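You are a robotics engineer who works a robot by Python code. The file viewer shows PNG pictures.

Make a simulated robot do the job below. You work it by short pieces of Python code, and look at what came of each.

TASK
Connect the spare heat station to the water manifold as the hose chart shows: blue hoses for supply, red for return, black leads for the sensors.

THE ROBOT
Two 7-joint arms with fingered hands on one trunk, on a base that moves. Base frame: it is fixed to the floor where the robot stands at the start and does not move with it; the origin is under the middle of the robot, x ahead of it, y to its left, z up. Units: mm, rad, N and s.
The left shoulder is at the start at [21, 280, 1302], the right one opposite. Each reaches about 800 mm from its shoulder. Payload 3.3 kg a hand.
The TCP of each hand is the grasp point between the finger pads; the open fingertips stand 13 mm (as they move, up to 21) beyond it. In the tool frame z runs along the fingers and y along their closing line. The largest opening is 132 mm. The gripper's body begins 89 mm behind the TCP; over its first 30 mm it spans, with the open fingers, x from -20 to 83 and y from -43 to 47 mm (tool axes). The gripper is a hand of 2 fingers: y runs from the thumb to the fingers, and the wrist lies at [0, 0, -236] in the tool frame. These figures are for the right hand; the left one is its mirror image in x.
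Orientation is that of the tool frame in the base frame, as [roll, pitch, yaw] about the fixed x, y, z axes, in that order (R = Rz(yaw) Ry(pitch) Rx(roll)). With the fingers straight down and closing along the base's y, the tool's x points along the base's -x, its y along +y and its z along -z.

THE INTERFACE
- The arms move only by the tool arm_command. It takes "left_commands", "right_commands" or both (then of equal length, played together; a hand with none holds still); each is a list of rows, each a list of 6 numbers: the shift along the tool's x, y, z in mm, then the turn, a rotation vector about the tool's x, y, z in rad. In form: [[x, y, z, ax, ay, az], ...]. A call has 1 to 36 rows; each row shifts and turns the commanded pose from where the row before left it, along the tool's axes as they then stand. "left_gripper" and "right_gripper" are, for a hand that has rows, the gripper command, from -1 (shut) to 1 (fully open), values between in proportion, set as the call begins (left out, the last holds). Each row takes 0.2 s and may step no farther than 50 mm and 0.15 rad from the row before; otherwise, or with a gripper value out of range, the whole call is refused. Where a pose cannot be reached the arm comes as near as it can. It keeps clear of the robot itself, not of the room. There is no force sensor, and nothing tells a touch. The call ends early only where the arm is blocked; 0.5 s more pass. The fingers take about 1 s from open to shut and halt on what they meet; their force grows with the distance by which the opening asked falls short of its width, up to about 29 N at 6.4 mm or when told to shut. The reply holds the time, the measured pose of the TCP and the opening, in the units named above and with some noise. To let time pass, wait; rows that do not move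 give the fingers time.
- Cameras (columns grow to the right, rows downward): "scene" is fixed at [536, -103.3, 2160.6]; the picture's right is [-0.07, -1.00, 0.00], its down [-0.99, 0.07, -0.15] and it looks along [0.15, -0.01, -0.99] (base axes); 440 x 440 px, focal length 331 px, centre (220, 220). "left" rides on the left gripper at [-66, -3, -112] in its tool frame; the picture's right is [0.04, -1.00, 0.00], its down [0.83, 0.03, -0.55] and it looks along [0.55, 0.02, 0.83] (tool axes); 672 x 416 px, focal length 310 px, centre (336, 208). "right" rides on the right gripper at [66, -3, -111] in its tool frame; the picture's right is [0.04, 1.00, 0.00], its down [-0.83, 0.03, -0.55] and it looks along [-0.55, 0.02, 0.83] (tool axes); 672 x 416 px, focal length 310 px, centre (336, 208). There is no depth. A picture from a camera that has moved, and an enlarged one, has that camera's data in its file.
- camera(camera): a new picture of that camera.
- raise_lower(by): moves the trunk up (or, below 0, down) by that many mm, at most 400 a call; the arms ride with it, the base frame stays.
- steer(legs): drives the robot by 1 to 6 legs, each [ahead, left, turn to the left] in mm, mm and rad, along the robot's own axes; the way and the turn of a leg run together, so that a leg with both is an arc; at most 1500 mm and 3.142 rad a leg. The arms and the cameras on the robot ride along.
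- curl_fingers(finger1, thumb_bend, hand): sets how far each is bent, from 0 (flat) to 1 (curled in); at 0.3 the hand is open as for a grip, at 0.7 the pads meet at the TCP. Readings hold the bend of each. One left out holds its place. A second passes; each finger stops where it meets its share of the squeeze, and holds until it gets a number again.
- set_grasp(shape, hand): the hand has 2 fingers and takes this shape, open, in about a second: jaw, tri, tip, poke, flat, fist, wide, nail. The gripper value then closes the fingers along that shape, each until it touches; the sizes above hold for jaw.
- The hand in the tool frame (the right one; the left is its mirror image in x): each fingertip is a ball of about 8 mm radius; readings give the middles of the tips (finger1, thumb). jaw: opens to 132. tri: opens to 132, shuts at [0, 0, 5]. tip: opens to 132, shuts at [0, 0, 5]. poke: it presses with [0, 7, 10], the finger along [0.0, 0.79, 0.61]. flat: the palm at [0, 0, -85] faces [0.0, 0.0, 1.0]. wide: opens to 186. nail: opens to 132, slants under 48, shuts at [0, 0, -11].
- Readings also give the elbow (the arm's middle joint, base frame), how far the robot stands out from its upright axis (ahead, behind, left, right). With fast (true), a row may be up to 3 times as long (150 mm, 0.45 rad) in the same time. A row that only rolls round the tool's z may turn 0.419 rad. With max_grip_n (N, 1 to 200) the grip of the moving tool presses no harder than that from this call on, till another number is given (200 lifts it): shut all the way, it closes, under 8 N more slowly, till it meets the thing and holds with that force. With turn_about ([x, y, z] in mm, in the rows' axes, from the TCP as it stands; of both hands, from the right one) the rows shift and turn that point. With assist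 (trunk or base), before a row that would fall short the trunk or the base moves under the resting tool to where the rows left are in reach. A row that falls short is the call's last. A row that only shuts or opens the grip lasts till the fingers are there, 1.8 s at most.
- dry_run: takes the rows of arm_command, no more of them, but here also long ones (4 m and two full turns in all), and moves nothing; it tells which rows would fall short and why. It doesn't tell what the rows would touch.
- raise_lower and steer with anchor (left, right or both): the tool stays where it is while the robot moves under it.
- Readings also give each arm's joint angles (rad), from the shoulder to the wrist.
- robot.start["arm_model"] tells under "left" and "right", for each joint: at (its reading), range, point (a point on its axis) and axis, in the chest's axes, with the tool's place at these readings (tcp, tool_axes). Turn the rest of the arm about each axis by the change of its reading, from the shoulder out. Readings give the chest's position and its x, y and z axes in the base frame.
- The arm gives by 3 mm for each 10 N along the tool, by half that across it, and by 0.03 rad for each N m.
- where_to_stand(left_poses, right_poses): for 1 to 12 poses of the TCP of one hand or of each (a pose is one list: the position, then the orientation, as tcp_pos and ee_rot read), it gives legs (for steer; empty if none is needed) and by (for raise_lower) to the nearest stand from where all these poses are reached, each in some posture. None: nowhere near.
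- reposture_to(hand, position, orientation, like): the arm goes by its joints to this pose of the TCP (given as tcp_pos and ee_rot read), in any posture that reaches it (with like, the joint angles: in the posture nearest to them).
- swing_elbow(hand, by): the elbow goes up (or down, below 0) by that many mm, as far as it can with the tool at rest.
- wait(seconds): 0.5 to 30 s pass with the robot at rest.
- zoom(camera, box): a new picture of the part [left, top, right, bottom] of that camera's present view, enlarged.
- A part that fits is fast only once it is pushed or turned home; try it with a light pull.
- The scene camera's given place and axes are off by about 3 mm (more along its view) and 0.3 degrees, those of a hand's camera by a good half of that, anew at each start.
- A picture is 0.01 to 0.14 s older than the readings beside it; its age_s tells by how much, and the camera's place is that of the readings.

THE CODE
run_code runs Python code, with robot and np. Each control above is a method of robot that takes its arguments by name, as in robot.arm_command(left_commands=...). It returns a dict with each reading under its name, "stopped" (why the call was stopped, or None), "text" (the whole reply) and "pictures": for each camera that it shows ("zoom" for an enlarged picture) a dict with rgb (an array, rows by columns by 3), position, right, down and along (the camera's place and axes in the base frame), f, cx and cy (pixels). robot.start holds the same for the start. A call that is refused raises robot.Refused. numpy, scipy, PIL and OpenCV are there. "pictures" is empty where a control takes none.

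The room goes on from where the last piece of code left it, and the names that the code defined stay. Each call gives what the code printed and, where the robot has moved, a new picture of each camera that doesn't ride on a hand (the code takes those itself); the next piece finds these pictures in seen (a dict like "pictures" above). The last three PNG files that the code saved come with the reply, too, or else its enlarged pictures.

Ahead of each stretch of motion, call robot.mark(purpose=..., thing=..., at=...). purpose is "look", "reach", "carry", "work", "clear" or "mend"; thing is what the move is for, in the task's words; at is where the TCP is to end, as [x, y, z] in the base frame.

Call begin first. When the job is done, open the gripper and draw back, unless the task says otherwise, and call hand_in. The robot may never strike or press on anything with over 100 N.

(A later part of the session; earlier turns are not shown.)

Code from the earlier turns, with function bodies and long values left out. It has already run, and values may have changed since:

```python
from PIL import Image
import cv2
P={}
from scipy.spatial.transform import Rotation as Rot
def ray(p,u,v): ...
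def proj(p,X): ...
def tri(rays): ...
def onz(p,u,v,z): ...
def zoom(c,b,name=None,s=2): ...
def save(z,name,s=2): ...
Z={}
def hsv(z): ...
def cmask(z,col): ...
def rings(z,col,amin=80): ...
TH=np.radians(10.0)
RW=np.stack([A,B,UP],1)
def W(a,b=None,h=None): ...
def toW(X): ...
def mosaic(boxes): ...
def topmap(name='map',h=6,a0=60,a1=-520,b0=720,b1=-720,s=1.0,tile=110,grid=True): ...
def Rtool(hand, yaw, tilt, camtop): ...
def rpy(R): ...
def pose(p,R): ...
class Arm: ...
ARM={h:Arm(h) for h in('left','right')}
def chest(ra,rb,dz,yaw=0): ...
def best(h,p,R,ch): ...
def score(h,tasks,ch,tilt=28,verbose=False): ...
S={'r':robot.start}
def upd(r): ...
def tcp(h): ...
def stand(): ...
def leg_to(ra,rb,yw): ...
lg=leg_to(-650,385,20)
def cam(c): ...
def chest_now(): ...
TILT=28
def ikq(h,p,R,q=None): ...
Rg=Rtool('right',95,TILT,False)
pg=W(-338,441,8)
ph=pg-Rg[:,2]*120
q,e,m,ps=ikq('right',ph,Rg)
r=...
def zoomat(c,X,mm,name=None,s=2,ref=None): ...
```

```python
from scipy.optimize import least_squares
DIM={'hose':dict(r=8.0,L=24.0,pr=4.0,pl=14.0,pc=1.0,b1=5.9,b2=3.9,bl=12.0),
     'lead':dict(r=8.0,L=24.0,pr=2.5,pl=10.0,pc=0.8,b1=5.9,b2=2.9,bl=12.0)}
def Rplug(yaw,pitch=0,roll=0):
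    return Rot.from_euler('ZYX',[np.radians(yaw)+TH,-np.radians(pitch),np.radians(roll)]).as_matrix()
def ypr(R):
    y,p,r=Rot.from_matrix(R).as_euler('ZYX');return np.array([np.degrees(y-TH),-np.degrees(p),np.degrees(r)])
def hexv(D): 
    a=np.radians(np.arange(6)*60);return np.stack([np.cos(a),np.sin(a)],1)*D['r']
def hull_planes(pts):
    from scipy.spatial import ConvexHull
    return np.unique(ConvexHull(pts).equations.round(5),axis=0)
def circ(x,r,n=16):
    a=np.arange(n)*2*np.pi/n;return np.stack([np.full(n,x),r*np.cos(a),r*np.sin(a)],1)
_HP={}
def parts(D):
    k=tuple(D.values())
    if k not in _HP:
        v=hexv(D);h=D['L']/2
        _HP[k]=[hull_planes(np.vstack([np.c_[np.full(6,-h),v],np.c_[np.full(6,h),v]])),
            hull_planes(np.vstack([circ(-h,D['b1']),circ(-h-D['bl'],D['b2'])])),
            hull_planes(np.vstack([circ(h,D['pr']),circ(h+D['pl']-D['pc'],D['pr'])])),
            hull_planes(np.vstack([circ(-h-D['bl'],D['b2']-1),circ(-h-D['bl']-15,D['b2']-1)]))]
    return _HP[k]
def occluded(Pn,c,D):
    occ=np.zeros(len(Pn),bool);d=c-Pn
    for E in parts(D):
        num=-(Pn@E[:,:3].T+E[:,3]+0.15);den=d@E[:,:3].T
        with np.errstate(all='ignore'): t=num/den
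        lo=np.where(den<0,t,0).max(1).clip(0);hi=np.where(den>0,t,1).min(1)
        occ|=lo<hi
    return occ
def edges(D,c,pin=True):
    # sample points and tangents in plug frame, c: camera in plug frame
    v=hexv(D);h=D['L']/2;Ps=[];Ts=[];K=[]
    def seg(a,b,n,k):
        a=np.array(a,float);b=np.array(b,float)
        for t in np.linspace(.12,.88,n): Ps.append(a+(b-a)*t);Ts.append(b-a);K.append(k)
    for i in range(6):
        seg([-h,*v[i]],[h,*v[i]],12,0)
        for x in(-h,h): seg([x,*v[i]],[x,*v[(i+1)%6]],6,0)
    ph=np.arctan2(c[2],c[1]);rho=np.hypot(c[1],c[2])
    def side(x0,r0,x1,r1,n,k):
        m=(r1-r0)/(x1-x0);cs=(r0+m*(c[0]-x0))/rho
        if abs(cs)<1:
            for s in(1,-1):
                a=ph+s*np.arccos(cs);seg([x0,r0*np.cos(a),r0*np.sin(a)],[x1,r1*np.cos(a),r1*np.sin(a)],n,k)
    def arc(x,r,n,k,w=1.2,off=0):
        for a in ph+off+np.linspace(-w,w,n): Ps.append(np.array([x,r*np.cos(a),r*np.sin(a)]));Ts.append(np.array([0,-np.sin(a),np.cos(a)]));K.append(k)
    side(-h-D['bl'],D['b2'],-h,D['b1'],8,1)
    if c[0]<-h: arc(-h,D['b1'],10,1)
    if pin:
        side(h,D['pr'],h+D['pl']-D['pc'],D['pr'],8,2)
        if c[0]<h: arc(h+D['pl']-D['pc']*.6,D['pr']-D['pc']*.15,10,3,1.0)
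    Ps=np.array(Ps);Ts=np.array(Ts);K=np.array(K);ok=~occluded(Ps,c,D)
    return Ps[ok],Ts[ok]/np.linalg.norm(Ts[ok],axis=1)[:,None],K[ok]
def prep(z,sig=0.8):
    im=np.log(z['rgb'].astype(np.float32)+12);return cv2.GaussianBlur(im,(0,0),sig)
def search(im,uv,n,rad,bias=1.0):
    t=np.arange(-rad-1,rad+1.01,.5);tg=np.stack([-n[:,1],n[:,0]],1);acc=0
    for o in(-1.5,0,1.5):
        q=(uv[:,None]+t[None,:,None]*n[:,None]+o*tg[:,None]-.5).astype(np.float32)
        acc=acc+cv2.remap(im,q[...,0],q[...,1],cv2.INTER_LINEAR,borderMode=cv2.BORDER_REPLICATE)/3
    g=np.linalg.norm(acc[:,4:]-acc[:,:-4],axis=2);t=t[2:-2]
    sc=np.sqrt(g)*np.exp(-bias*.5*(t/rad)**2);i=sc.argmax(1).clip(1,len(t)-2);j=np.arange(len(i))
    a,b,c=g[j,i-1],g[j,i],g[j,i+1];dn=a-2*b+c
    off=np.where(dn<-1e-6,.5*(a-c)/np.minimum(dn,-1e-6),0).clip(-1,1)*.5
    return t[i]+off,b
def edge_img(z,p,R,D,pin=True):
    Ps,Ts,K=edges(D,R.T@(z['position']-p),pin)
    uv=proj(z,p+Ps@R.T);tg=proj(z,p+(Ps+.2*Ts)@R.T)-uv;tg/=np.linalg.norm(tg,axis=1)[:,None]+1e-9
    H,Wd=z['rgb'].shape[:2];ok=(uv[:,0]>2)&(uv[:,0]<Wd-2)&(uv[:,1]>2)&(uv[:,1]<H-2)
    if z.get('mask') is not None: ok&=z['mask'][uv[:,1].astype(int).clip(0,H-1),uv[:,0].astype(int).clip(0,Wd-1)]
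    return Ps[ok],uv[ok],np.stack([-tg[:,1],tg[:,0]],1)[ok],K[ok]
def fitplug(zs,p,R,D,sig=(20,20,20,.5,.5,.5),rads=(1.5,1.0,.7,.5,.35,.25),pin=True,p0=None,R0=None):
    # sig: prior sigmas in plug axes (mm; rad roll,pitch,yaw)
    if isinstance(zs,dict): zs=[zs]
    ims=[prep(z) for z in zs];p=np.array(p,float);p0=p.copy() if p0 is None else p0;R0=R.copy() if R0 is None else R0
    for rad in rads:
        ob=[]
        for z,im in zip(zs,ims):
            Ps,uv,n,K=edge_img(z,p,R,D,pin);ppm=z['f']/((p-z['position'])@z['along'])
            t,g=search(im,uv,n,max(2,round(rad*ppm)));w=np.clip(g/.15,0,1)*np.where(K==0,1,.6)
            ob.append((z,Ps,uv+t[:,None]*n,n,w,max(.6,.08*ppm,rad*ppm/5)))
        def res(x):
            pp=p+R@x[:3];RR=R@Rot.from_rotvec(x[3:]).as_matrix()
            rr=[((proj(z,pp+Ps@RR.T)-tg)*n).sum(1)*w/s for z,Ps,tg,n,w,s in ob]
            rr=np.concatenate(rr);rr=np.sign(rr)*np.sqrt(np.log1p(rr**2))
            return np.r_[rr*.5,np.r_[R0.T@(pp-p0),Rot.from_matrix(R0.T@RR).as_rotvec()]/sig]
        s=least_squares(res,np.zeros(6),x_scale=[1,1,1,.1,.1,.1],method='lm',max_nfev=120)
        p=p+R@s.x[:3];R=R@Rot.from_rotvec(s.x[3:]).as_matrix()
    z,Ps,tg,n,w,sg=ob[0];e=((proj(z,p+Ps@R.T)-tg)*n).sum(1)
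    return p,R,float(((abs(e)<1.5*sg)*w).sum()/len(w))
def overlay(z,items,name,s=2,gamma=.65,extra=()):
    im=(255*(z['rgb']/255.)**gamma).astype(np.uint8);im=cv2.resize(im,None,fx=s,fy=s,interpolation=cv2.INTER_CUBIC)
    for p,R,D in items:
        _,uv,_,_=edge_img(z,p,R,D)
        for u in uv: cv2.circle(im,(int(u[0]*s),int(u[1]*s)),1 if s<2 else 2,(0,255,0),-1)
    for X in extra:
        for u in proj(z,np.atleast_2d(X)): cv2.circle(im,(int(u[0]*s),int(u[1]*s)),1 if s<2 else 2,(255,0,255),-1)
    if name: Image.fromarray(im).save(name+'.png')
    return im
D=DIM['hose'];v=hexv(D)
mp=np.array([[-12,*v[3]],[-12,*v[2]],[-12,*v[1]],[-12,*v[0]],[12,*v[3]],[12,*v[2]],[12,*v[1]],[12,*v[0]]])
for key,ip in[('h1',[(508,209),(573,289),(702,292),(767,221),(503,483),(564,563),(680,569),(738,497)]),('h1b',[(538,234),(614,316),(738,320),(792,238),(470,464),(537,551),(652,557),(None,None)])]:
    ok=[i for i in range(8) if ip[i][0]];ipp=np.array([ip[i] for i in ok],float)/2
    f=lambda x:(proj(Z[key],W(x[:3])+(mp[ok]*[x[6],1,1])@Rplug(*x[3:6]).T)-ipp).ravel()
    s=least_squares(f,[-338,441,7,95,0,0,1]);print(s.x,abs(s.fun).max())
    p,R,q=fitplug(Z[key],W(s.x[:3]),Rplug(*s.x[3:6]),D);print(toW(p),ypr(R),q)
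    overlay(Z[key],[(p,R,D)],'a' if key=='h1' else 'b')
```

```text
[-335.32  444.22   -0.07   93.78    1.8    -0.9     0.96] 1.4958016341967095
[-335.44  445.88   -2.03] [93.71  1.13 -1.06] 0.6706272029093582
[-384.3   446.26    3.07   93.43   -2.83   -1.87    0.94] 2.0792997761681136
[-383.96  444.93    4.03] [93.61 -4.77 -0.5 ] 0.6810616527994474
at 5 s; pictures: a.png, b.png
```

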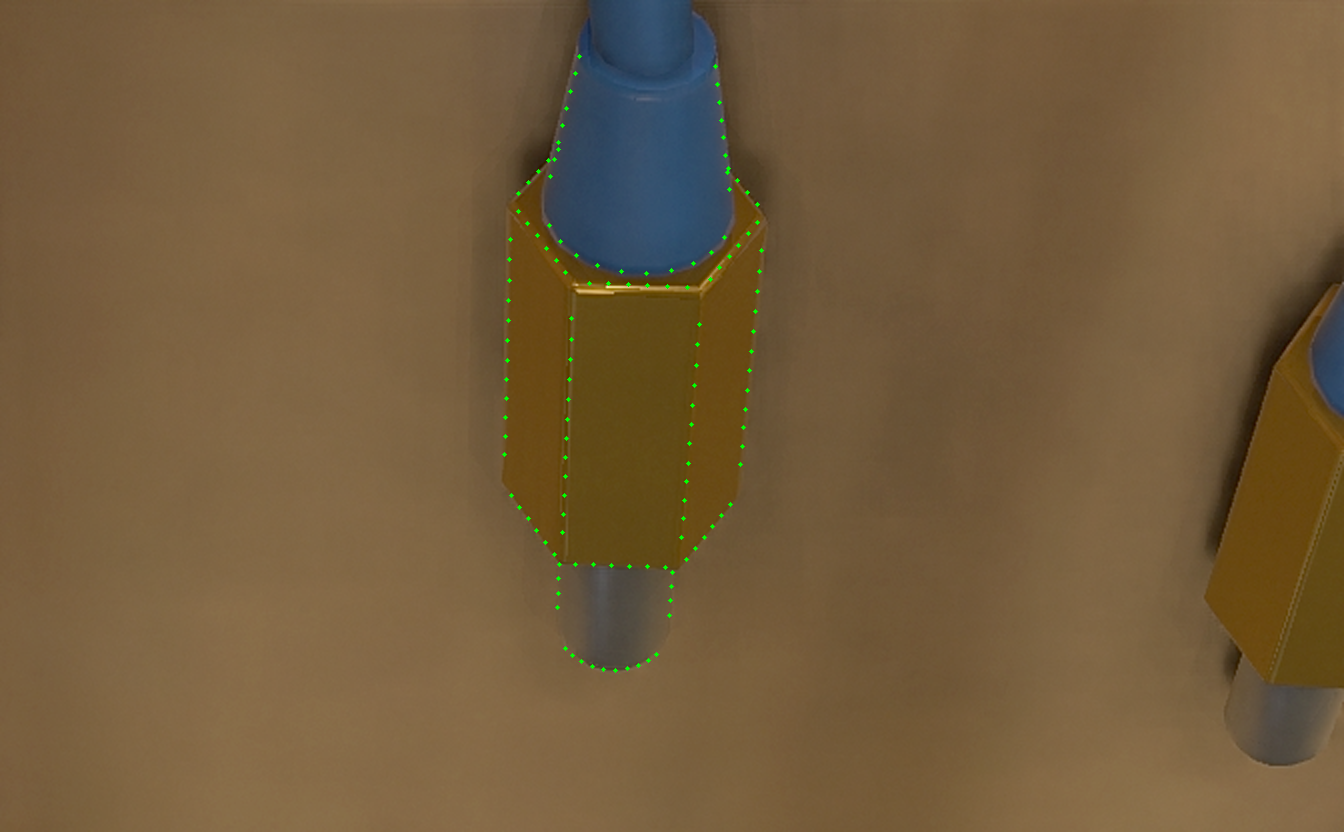

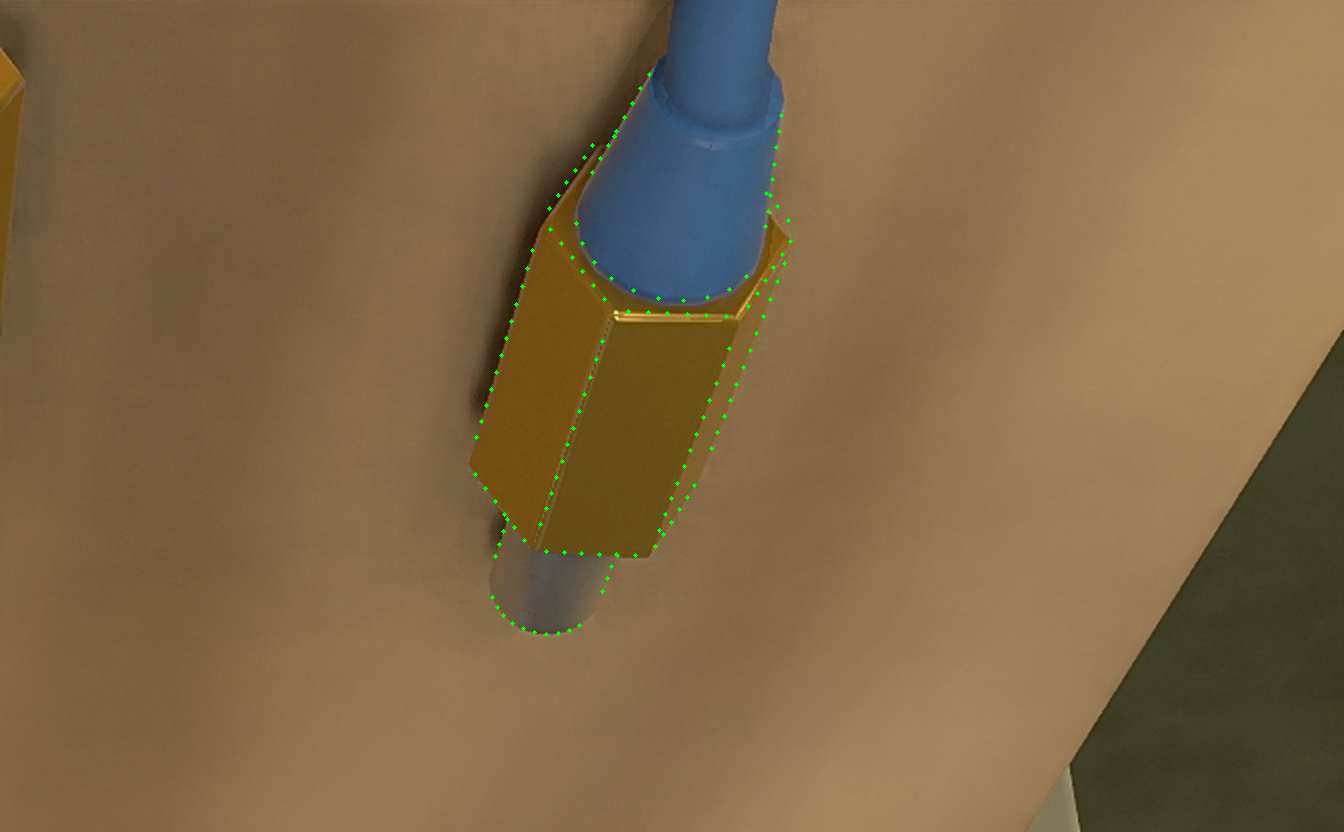

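```python
from scipy.spatial.transform import Slerp
from scipy.interpolate import PchipInterpolator
def gv(w): return float(np.clip(w/132*2-1,-1,1))
def path(p0,R0,wps,v=40,w=0.12,nmin=2,ease=True):
    ps=[p0]+[np.asarray(x[0],float) for x in wps];Rs=[R0]+[x[1] for x in wps]
    c=[0]
    for i in range(1,len(ps)):
        vv=wps[i-1][2] if len(wps[i-1])>2 else v
        c.append(c[-1]+max(np.linalg.norm(ps[i]-ps[i-1])/vv,Rot.from_matrix(Rs[i-1].T@Rs[i]).magnitude()/w,1e-3))
    c=np.array(c);fp=PchipInterpolator(c,np.array(ps)) if len(ps)>2 else (lambda t:ps[0]+np.outer(t/c[-1],ps[1]-ps[0]))
    sl=Slerp(c,Rot.from_matrix(np.array(Rs)))
    n=max(nmin,int(np.ceil(c[-1]+(1.5 if ease else 0))))
    while True:
        wt=np.ones(n)
        if ease and n>=4: wt[0]=.5;wt[-1]=.35;wt[-2]=.75
        t=np.clip(np.cumsum(wt)/wt.sum()*c[-1],0,c[-1]);PP=fp(t);RR=sl(t).as_matrix();rows=[];p,R=p0,R0
        for a,b in zip(PP,RR):
            rows.append([float(x) for x in np.r_[R.T@(a-p),Rot.from_matrix(R.T@b).as_rotvec()]]);p,R=a,b
        rr=np.array(rows)
        if np.linalg.norm(rr[:,:3],axis=1).max()<49.5 and np.linalg.norm(rr[:,3:],axis=1).max()<.148: return rows
        n+=1
def send(h,rows,grip=None,**kw):
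    for i in range(0,len(rows),36):
        k={h+'_commands':rows[i:i+36],**kw}
        if grip is not None and i==0: k[h+'_gripper']=gv(grip)
        r=upd(robot.arm_command(**k))
        if r.get('stopped'): print(r['text']);break
    return r
def rep(h):
    p,R=tcp(h);print(h,'tcpW',toW(p),'w',S['r'][h+'_grip_width'],'q',np.array(S['r'][h+'_joint angles']),'t',S['r']['t'])
def go(h,wps,grip=None,v=40,w=.12,nmin=2,dry=False,**kw):
    p,R=tcp(h);rows=path(p,R,wps,v,w,nmin)
    if dry:
        r=robot.dry_run(**{h+'_commands':rows[:36]});print(len(rows),r['text']);return r
    r=send(h,rows,grip,**kw);p,R=tcp(h)
    print('rows',len(rows),'err',(p-wps[-1][0])@RW,np.degrees(Rot.from_matrix(R@wps[-1][1].T).as_rotvec()@RW));rep(h)
    return r
def mark(purpose,thing,at): robot.mark(purpose=purpose,thing=thing,at=[float(v) for v in at])
pg=W(-335.5,441,8);Rg=Rtool('right',93.7,TILT,False)
r=go('right',[(pg-Rg[:,2]*38,Rg)],grip=32,v=25)
print(r['text'],list(r['pictures']))
P['h2']=cam('right');save(P['h2'],'a')
Z['h2']=zoomat('right',pg,50,'b');Z['h2b']=zoomat('right',W(-384,443,8),50,'c')
```

```text
rows 5 err [2.11 1.85 2.65] [ 0.18  0.09 -0.09]
right tcpW [-332.24  425.05   44.2 ] w 28.1 q [ 1.34  0.57 -1.74  2.1  -0.89 -0.4   0.06] t 7.3
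t: 7.3
left_tcp_pos: [427.5, 351.6, 1349.5]
left_ee_rot: [3.14, -0.002, -2.612]
left_grip_width: 131.8
left_shape: jaw
left_bend: [0.3, 0.3]
left_fingertips: [[0.5, 73.5, 5.3], [0.0, -75.2, 6.0]]
left_joint angles: [2.943, -0.082, -2.117, 1.449, -1.185, 1.426, -1.731]
left_elbow: [189.7, 396.3, 1581.0]
right_tcp_pos: [541.1, 242.1, 929.2]
right_ee_rot: [3.14, 0.492, -1.334]
right_grip_width: 28.1
right_shape: jaw
right_bend: [0.66, 0.61]
right_fingertips: [[0.1, 15.1, 3.7], [1.0, -21.9, 2.3]]
right_joint angles: [1.34, 0.572, -1.74, 2.105, -0.894, -0.401, 0.056]
right_elbow: [670.1, -71.7, 1236.7]
right joints allow a turn about the tool's z of: [2.967, -3.142]
trunk travel left (down, up): [-583.0, 178.0]
robot x, y, heading: [224.3, 148.0, 0.532]
stands out: [376.0, 297.0, 338.0, 478.0]
chest position: [233.0, 151.3, 1302.5]
chest axes: [[0.8637, 0.5039, -0.0094], [-0.5039, 0.8638, 0.0009], [0.0085, 0.004, 1.0]] []
at 7 s; pictures: scene, a.png, b.png, c.png
```

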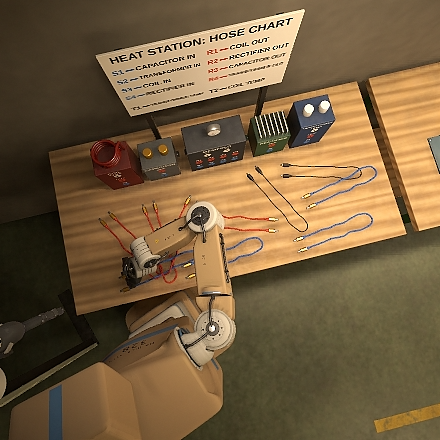

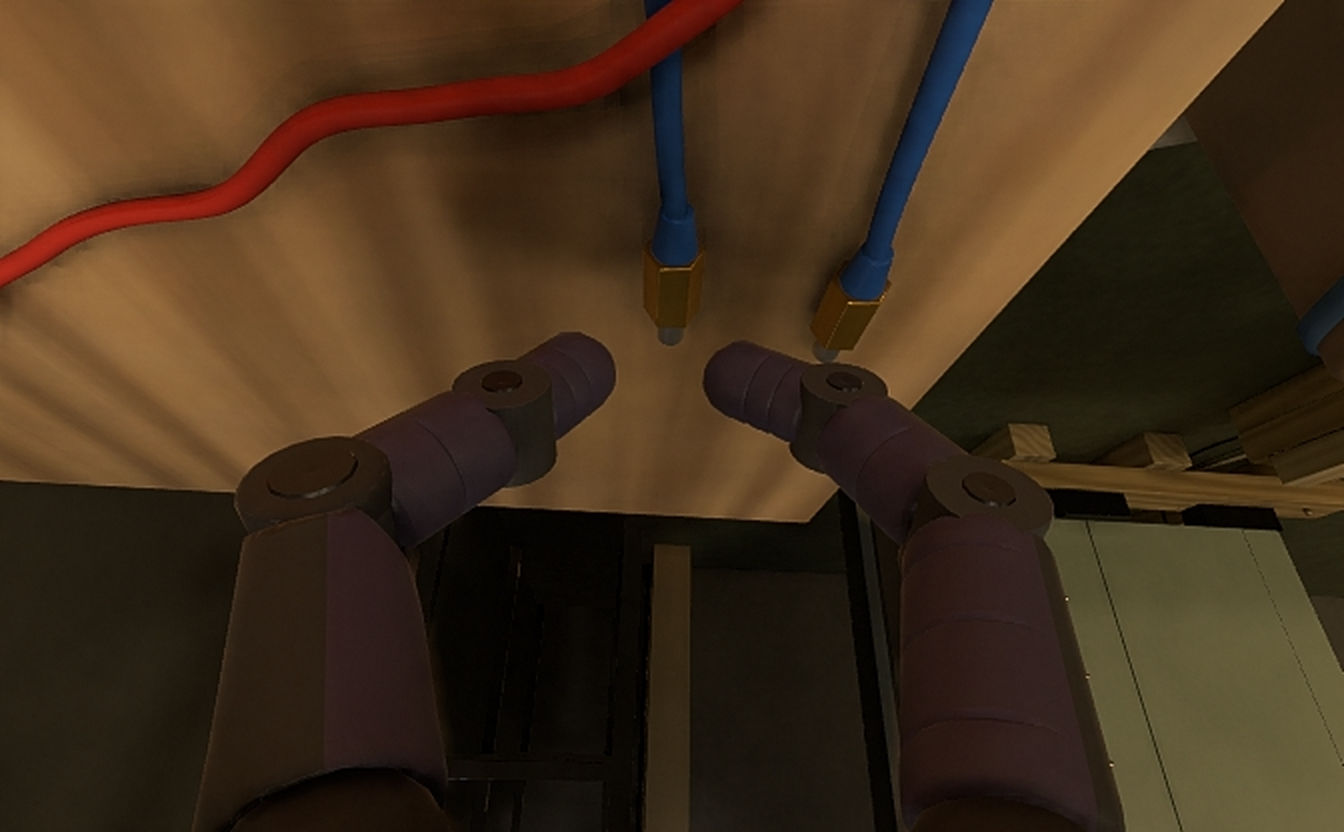

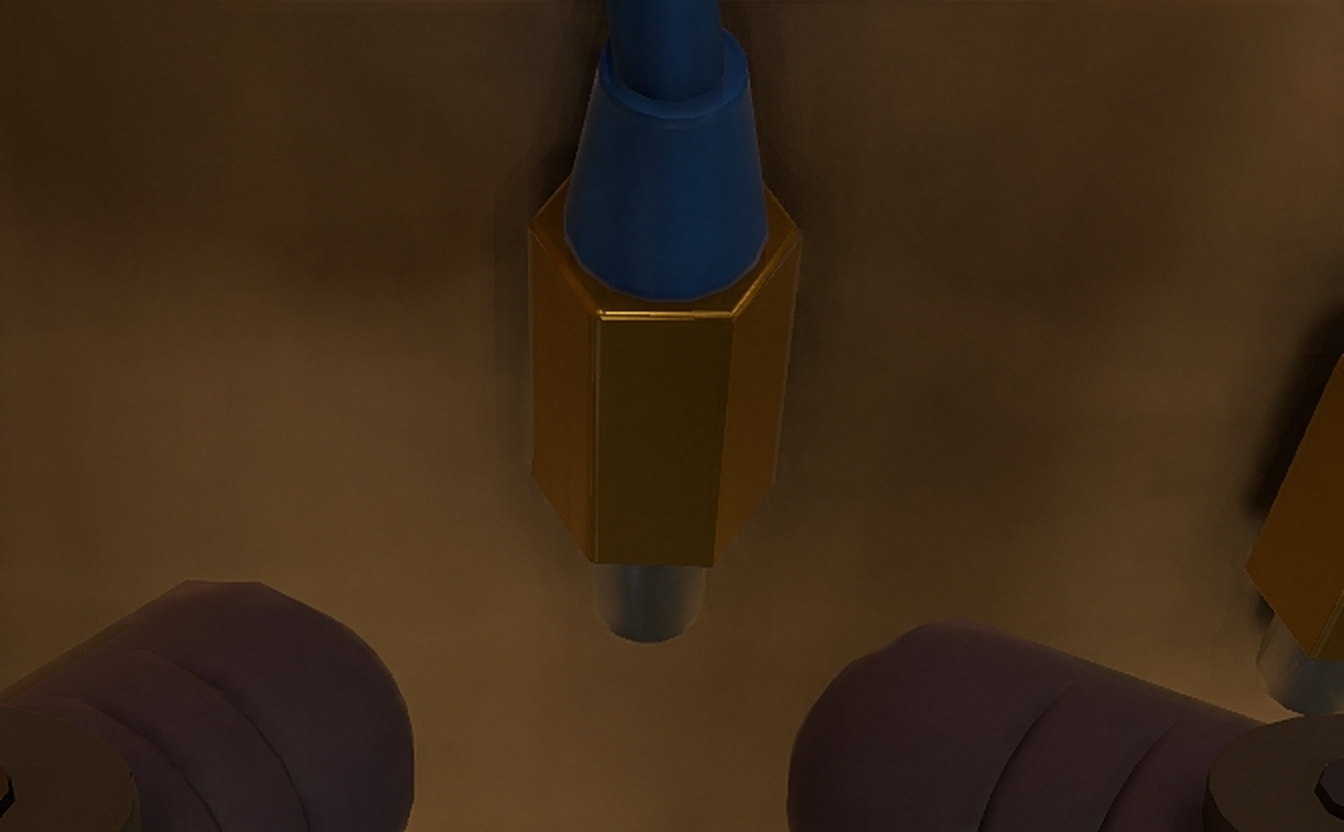

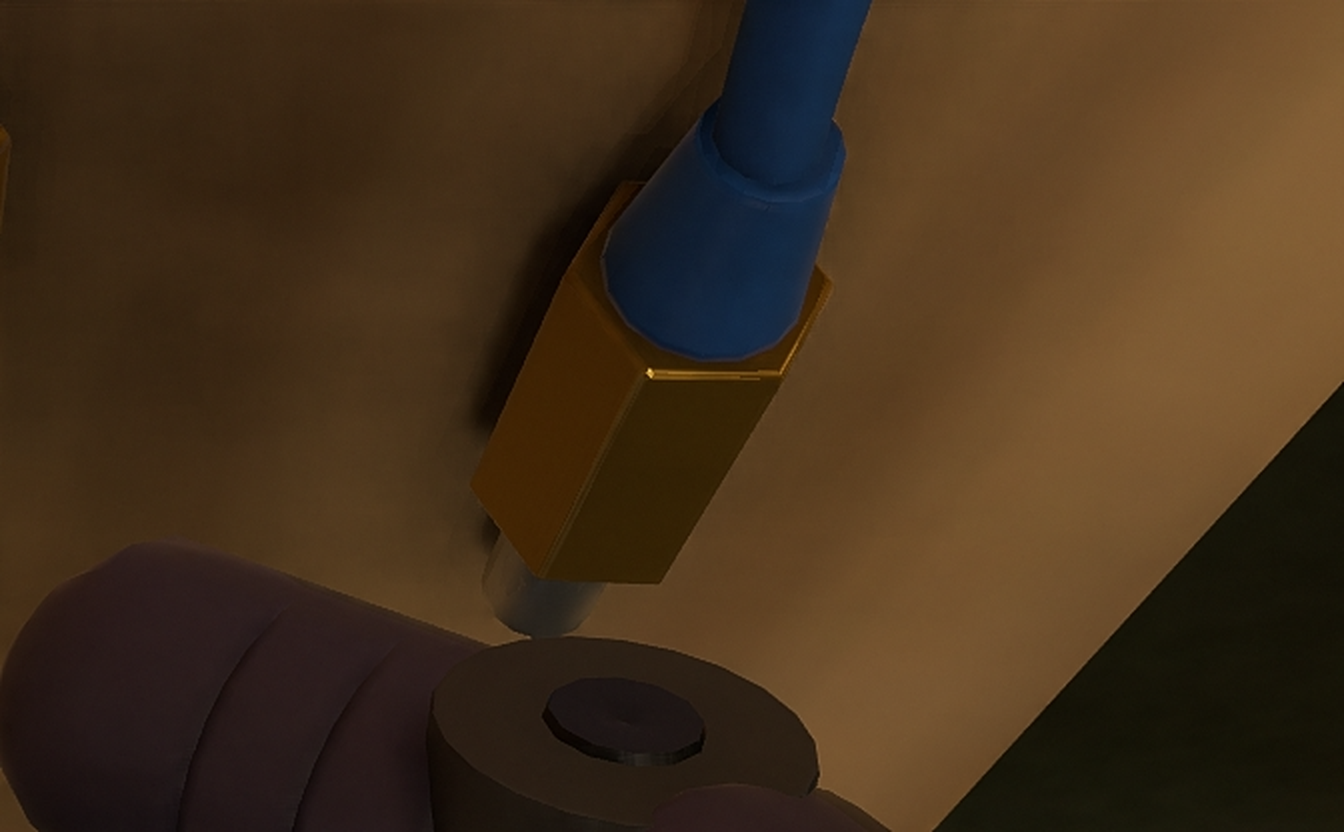

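```python
pt,Rt=tcp('right')
for nm,uv,x in[('f dist',(843,380),10),('f mid',(988,488),12),('t dist',(500,380),10),('t mid',(311,473),14)]:
    o,d=ray(P['h2'],uv[0]/2,uv[1]/2);o=Rt.T@(o-pt);d=Rt.T@d;print(nm,o+d*(x-o[0])/d[0])
for tp in S['r']['right_fingertips']: print(proj(P['h2'],pt+Rt@tp)*2, proj(Z['h2'],pt+Rt@tp)*2)
IP={('h1',0):[(508,209),(573,289),(702,292),(767,221),(503,483),(564,563),(680,569),(738,497)],
('h1b',1):[(538,234),(614,316),(738,320),(792,238),(470,464),(537,551),(652,557),None],
('h2',0):[(529,226),(599,316),(735,318),(802,236),(533,475),(595,562),(713,567),(775,486)],
('h2b',1):[(566,274),(649,374),(781,377),(833,282),(471,486),(540,579),(660,583),None]}
def f(x):
    out=[]
    for (key,j),ip in IP.items():
        ok=[i for i in range(8) if ip[i]];ipp=np.array([ip[i] for i in ok],float)/2
        y=x[6*j:6*j+6]
        out.append((proj(Z[key],W(y[:3])+(mp[ok]*[x[12]/24,x[13]/8,x[13]/8])@Rplug(*y[3:6]).T)-ipp).ravel())
    return np.concatenate(out)
s=least_squares(f,[-338,441,7,95,0,0,-387,446,7,95,0,0,24,8]);print(s.x,abs(s.fun).max(),s.fun.std())
print(toW(tri([ray(P['r_L'],791/2,245/2),ray(P['h2'],674/2,283/2)])[0]))
```

```text
f dist [ 10.    31.85 -14.94]
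f mid [ 12.    44.1  -46.67]
t dist [ 10.   -28.76 -19.29]
t mid [ 14.   -44.85 -50.56]
[736.33 373.12] [930.68 759.72]
[561.58 366.25] [181.27 730.27]
[-334.73  439.3     5.18   93.81    1.13   -0.61 -383.63  445.44    4.28   93.16   -3.07   -1.4    22.42    7.78] 4.291825650982673 1.8573742148008365
[-334.55  443.68    2.72]
at 7 s; pictures: none, as the robot has not moved
```

```python
for i in range(5):
    r=robot.camera(camera='right');p=r['pictures']['right']
    print(r.get('t'),r.get('right_tcp_pos'),r.get('right_ee_rot'),r.get('right_fingertips'),r.get('right_grip_width'),p['position'],[float(x) for x in p['along']],p['age_s'])
print(r['text'])
for k in('h2','h2b'): print(Z[k]['position'],[float(x) for x in Z[k]['along']],Z[k]['f'])
```

```text
None None None None None [568.3 135.2 996.9] [-0.2289, 0.851, -0.4726] 0.049
None None None None None [568.3 135.2 996.9] [-0.2289, 0.851, -0.4726] 0.049
None None None None None [568.3 135.2 996.9] [-0.2289, 0.851, -0.4726] 0.049
None None None None None [568.3 135.2 996.9] [-0.2289, 0.851, -0.4726] 0.049
None None None None None [568.3 135.2 996.9] [-0.2289, 0.851, -0.4726] 0.049
taken
[568.3 135.2 996.9] [-0.2289, 0.851, -0.4726] 1329.0
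[568.3 135.2 996.9] [-0.2289, 0.851, -0.4726] 1379.1
at 7 s; pictures: none, as the robot has not moved
```

```python
z=zoomat('right',pt+Rt@[0,-3,-3],50)
ex=[]
for tp in S['r']['right_fingertips']:
    c=pt+Rt@tp;a=np.linspace(0,6.28,40)
    ex.append(c+8*np.outer(np.cos(a),z['right'])+8*np.outer(np.sin(a),z['down']));ex.append(c)
overlay(z,[],'a',extra=ex,gamma=.5)
_=zoomat('scene',pt,150,'b')
```

```text
at 7 s; pictures: a.png, b.png
```

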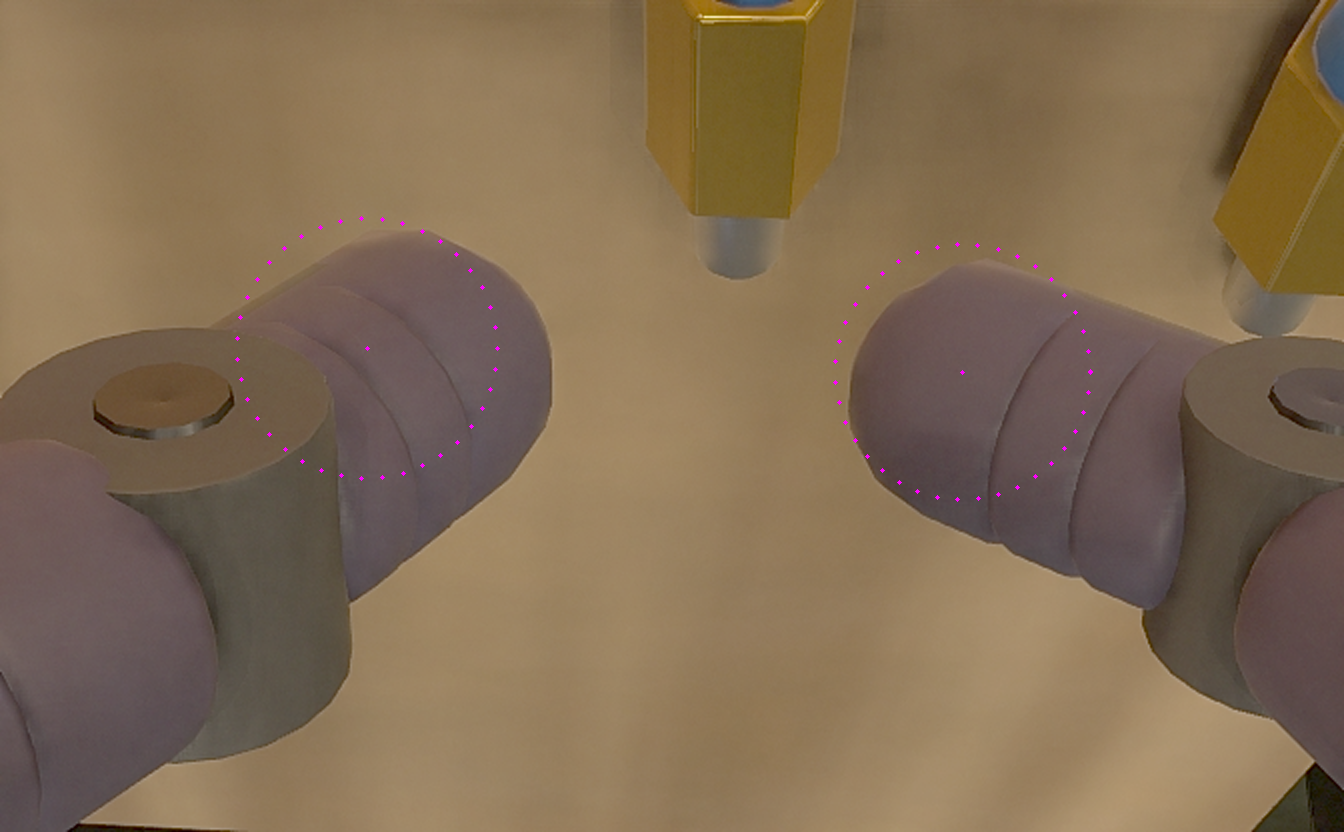

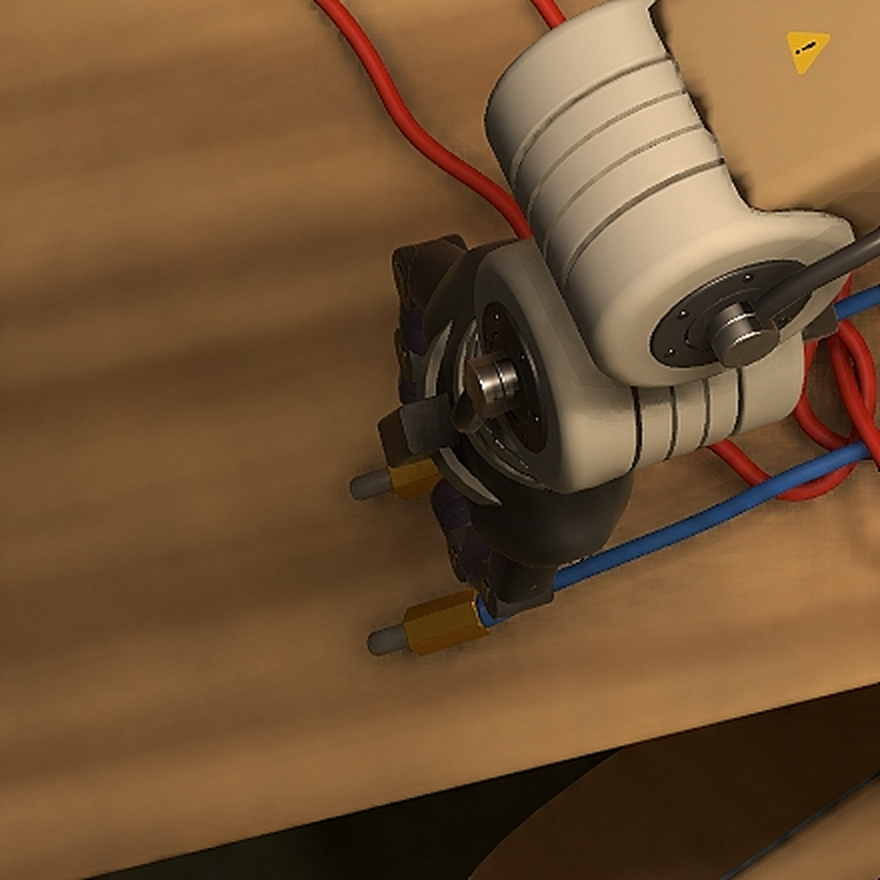

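```python
DIM['hose'].update(r=7.8,L=22.8,pr=3.9,b1=5.8,b2=3.85,bl=11.5,pl=14.0)
D=DIM['hose']
pp,Rp,q=fitplug(Z['h2'],W(-334.7,439.3,5.2),Rplug(93.8),D,sig=(20,20,20,.05,.03,.5));print(toW(pp),ypr(Rp),q)
PIN={'right':np.array([0,-1.2,3.5]),'left':np.array([0,-1.2,3.5])}
pp=W(-334.7,439.8,5.0)
Rg=Rtool('right',93.8,TILT,False)
pg=pp+Rplug(93.8)@[-1,0,1.8]-Rg@PIN['right']
r=go('right',[(pg,Rg)],grip=40,v=14)
pt,Rt=tcp('right');print(S['r']['right_fingertips'])
z=zoomat('right',pp,50)
p2,R2,q=fitplug(z,pp,Rplug(93.8),D,sig=(20,20,20,.05,.03,.5));print(toW(p2),ypr(R2),q,Rt.T@(p2-pt))
overlay(z,[(p2,R2,D)],'a');Z['h3']=z
```

```text
[-334.73  442.09    2.76] [93.79  2.08 -1.05] 0.6355870062333566
rows 5 err [-0.06 -0.44  0.11] [ 0.18  0.19 -0.14]
right tcpW [-335.78  436.64   10.  ] w 38.9 q [ 1.25  0.53 -1.77  2.   -0.81 -0.44 -0.05] t 8.8
[[-0.3, 28.1, 4.5], [0.1, -28.1, 4.7]]
[-334.35  438.71    6.33] [93.77 -0.21  0.21] 0.7315955394964951 [-0.01 -1.57  4.16]
at 9 s; pictures: scene, a.png
```

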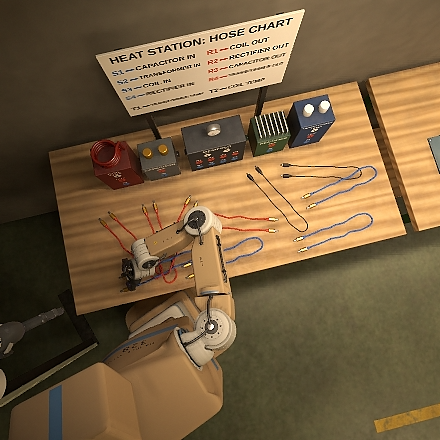

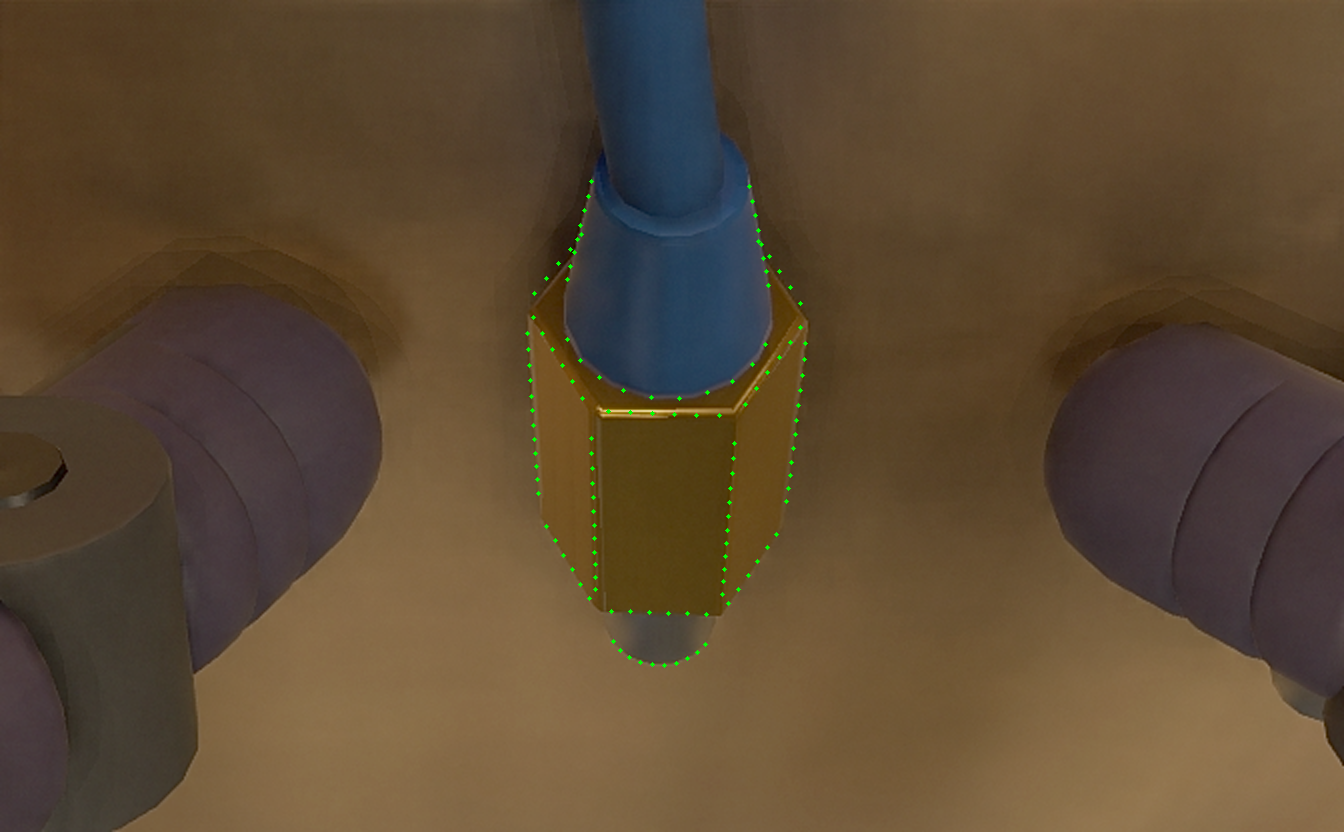

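```python
Z['h3z']=zoomat('right',p2+R2@[0,0,1],30)
def prep(z,sig=0.8):
    im=np.log(z['rgb'].astype(np.float32)+12);return cv2.GaussianBlur(im,(0,0),sig)
def caldims(groups,D,keys,rads=(.6,.4,.3,.25)):
    D=dict(D);st=[(p.copy(),R.copy()) for zs,p,R in groups]
    for rad in rads:
        ob=[]
        for gi,(zs,_,_) in enumerate(groups):
            p,R=st[gi]
            for z in zs:
                c=R.T@(z['position']-p);Ps,Ts,K=edges(D,c)
                J=[]
                h=D['L']/2
                # linear dependence of sample points on dims
                rad_=np.c_[np.zeros(len(Ps)),Ps[:,1:]];rn=rad_/np.linalg.norm(rad_,axis=1)[:,None];ex=np.array([1.,0,0])
                fb=np.clip((-Ps[:,0]-h)/D['bl'],0,1)
                dd={'r':rad_/D['r']*(K==0)[:,None],'L':np.outer(np.clip(Ps[:,0]/h,-1,1)/2,ex),'b1':rn*((K==1)*(1-fb))[:,None],'b2':rn*((K==1)*fb)[:,None],'pr':rn*(K>=2)[:,None],'pl':np.outer(K==3,ex)}
                uv=proj(z,p+Ps@R.T);tg=proj(z,p+(Ps+.2*Ts)@R.T)-uv;tg/=np.linalg.norm(tg,axis=1)[:,None];n=np.stack([-tg[:,1],tg[:,0]],1)
                ppm=z['f']/((p-z['position'])@z['along']);t,g=search(prep(z),uv,n,max(2,round(rad*ppm)))
                ob.append((gi,z,Ps,np.stack([dd[k] for k in keys],-1),uv+t[:,None]*n,n,np.clip(g/.15,0,1),max(.6,.08*ppm)))
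        nz=len(ob);ng=len(groups)
        def res(x):
            out=[]
            for i,(gi,z,Ps,dd,tg,n,w,s) in enumerate(ob):
                p,R=st[gi];y=x[6*gi:6*gi+6];RR=R@Rot.from_rotvec(y[3:]).as_matrix();o=x[6*ng+3*i:6*ng+3*i+3]
                e=((proj(z,p+R@y[:3]+o+(Ps+dd@x[-len(keys):])@RR.T)-tg)*n).sum(1)*w/s
                out+=[.5*np.sign(e)*np.sqrt(np.log1p(e**2)),o/.25]
            return np.concatenate(out+[x[-len(keys):]/3])
        s=least_squares(res,np.zeros(6*ng+3*nz+len(keys)),method='lm')
        for gi in range(ng):
            p,R=st[gi];y=s.x[6*gi:6*gi+6];st[gi]=(p+R@y[:3],R@Rot.from_rotvec(y[3:]).as_matrix())
        for k,v in zip(keys,s.x[-len(keys):]): D[k]=round(D[k]+v,3)
        print(rad,D,[(toW(p),ypr(R)) for p,R in st],s.cost)
    return D,st,s.x[6*ng:6*ng+3*nz].reshape(-1,3)
D2,st,offs=caldims([([Z['h1'],Z['h2'],Z['h3z']],W(-334.6,439.5,5.6),Rplug(93.8)),([Z['h1b'],Z['h2b']],W(-383.6,445.3,4.6),Rplug(93.3,-3))],D,['r','L','b1','b2','pr','pl'],rads=(1,.6,.4,.3,.25))
print(offs)
overlay(Z['h3z'],[(st[0][0]+offs[2],st[0][1],D2)],'a');overlay(Z['h2b'],[(st[1][0]+offs[4],st[1][1],D2)],'b');overlay(Z['h1'],[(st[0][0]+offs[0],st[0][1],D2)],'c');
```

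```text
1 {'r': np.float64(7.687), 'L': np.float64(22.527), 'pr': np.float64(3.817), 'pl': np.float64(13.217), 'pc': 1.0, 'b1': np.float64(5.842), 'b2': np.float64(3.988), 'bl': 11.5} [(array([-334.59,  439.34,    5.52]), array([93.83,  0.9 , -0.92])), (array([-382.1 ,  441.5 ,    7.84]), array([93.41, -3.78,  1.4 ]))] 96.65697733445528
0.6 {'r': np.float64(7.678), 'L': np.float64(22.768), 'pr': np.float64(3.808), 'pl': np.float64(13.273), 'pc': 1.0, 'b1': np.float64(5.853), 'b2': np.float64(3.972), 'bl': 11.5} [(array([-334.61,  439.55,    5.32]), array([93.86,  0.77, -0.93])), (array([-382.34,  442.  ,    7.34]), array([93.35, -3.76,  1.23]))] 90.12750820252349
0.4 {'r': np.float64(7.646), 'L': np.float64(22.761), 'pr': np.float64(3.731), 'pl': np.float64(13.347), 'pc': 1.0, 'b1': np.float64(5.83), 'b2': np.float64(3.994), 'bl': 11.5} [(array([-334.61,  439.22,    5.53]), array([93.94,  0.82, -0.65])), (array([-382.48,  442.35,    7.04]), array([93.25, -3.61,  1.12]))] 69.14616519166417
0.3 {'r': np.float64(7.627), 'L': np.float64(22.637), 'pr': np.float64(3.683), 'pl': np.float64(13.402), 'pc': 1.0, 'b1': np.float64(5.816), 'b2': np.float64(3.935), 'bl': 11.5} [(array([-334.58,  438.77,    5.89]), array([94.04,  0.82, -0.33])), (array([-382.5 ,  442.45,    6.96]), array([93.19, -3.44,  0.75]))] 51.767337828126635
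0.25 {'r': np.float64(7.623), 'L': np.float64(22.673), 'pr': np.float64(3.669), 'pl': np.float64(13.426), 'pc': 1.0, 'b1': np.float64(5.816), 'b2': np.float64(3.915), 'bl': 11.5} [(array([-334.58,  438.66,    5.96]), array([94.08,  0.75, -0.23])), (array([-382.68,  442.95,    6.53]), array([93.16, -3.31,  0.56]))] 48.85654568693373
[[-0.12 -0.07  0.01]
 [ 0.06 -0.03 -0.13]
 [ 0.06  0.1   0.12]
 [-0.13 -0.06  0.01]
 [ 0.13  0.06 -0.01]]
at 9 s; pictures: a.png, b.png, c.png
```

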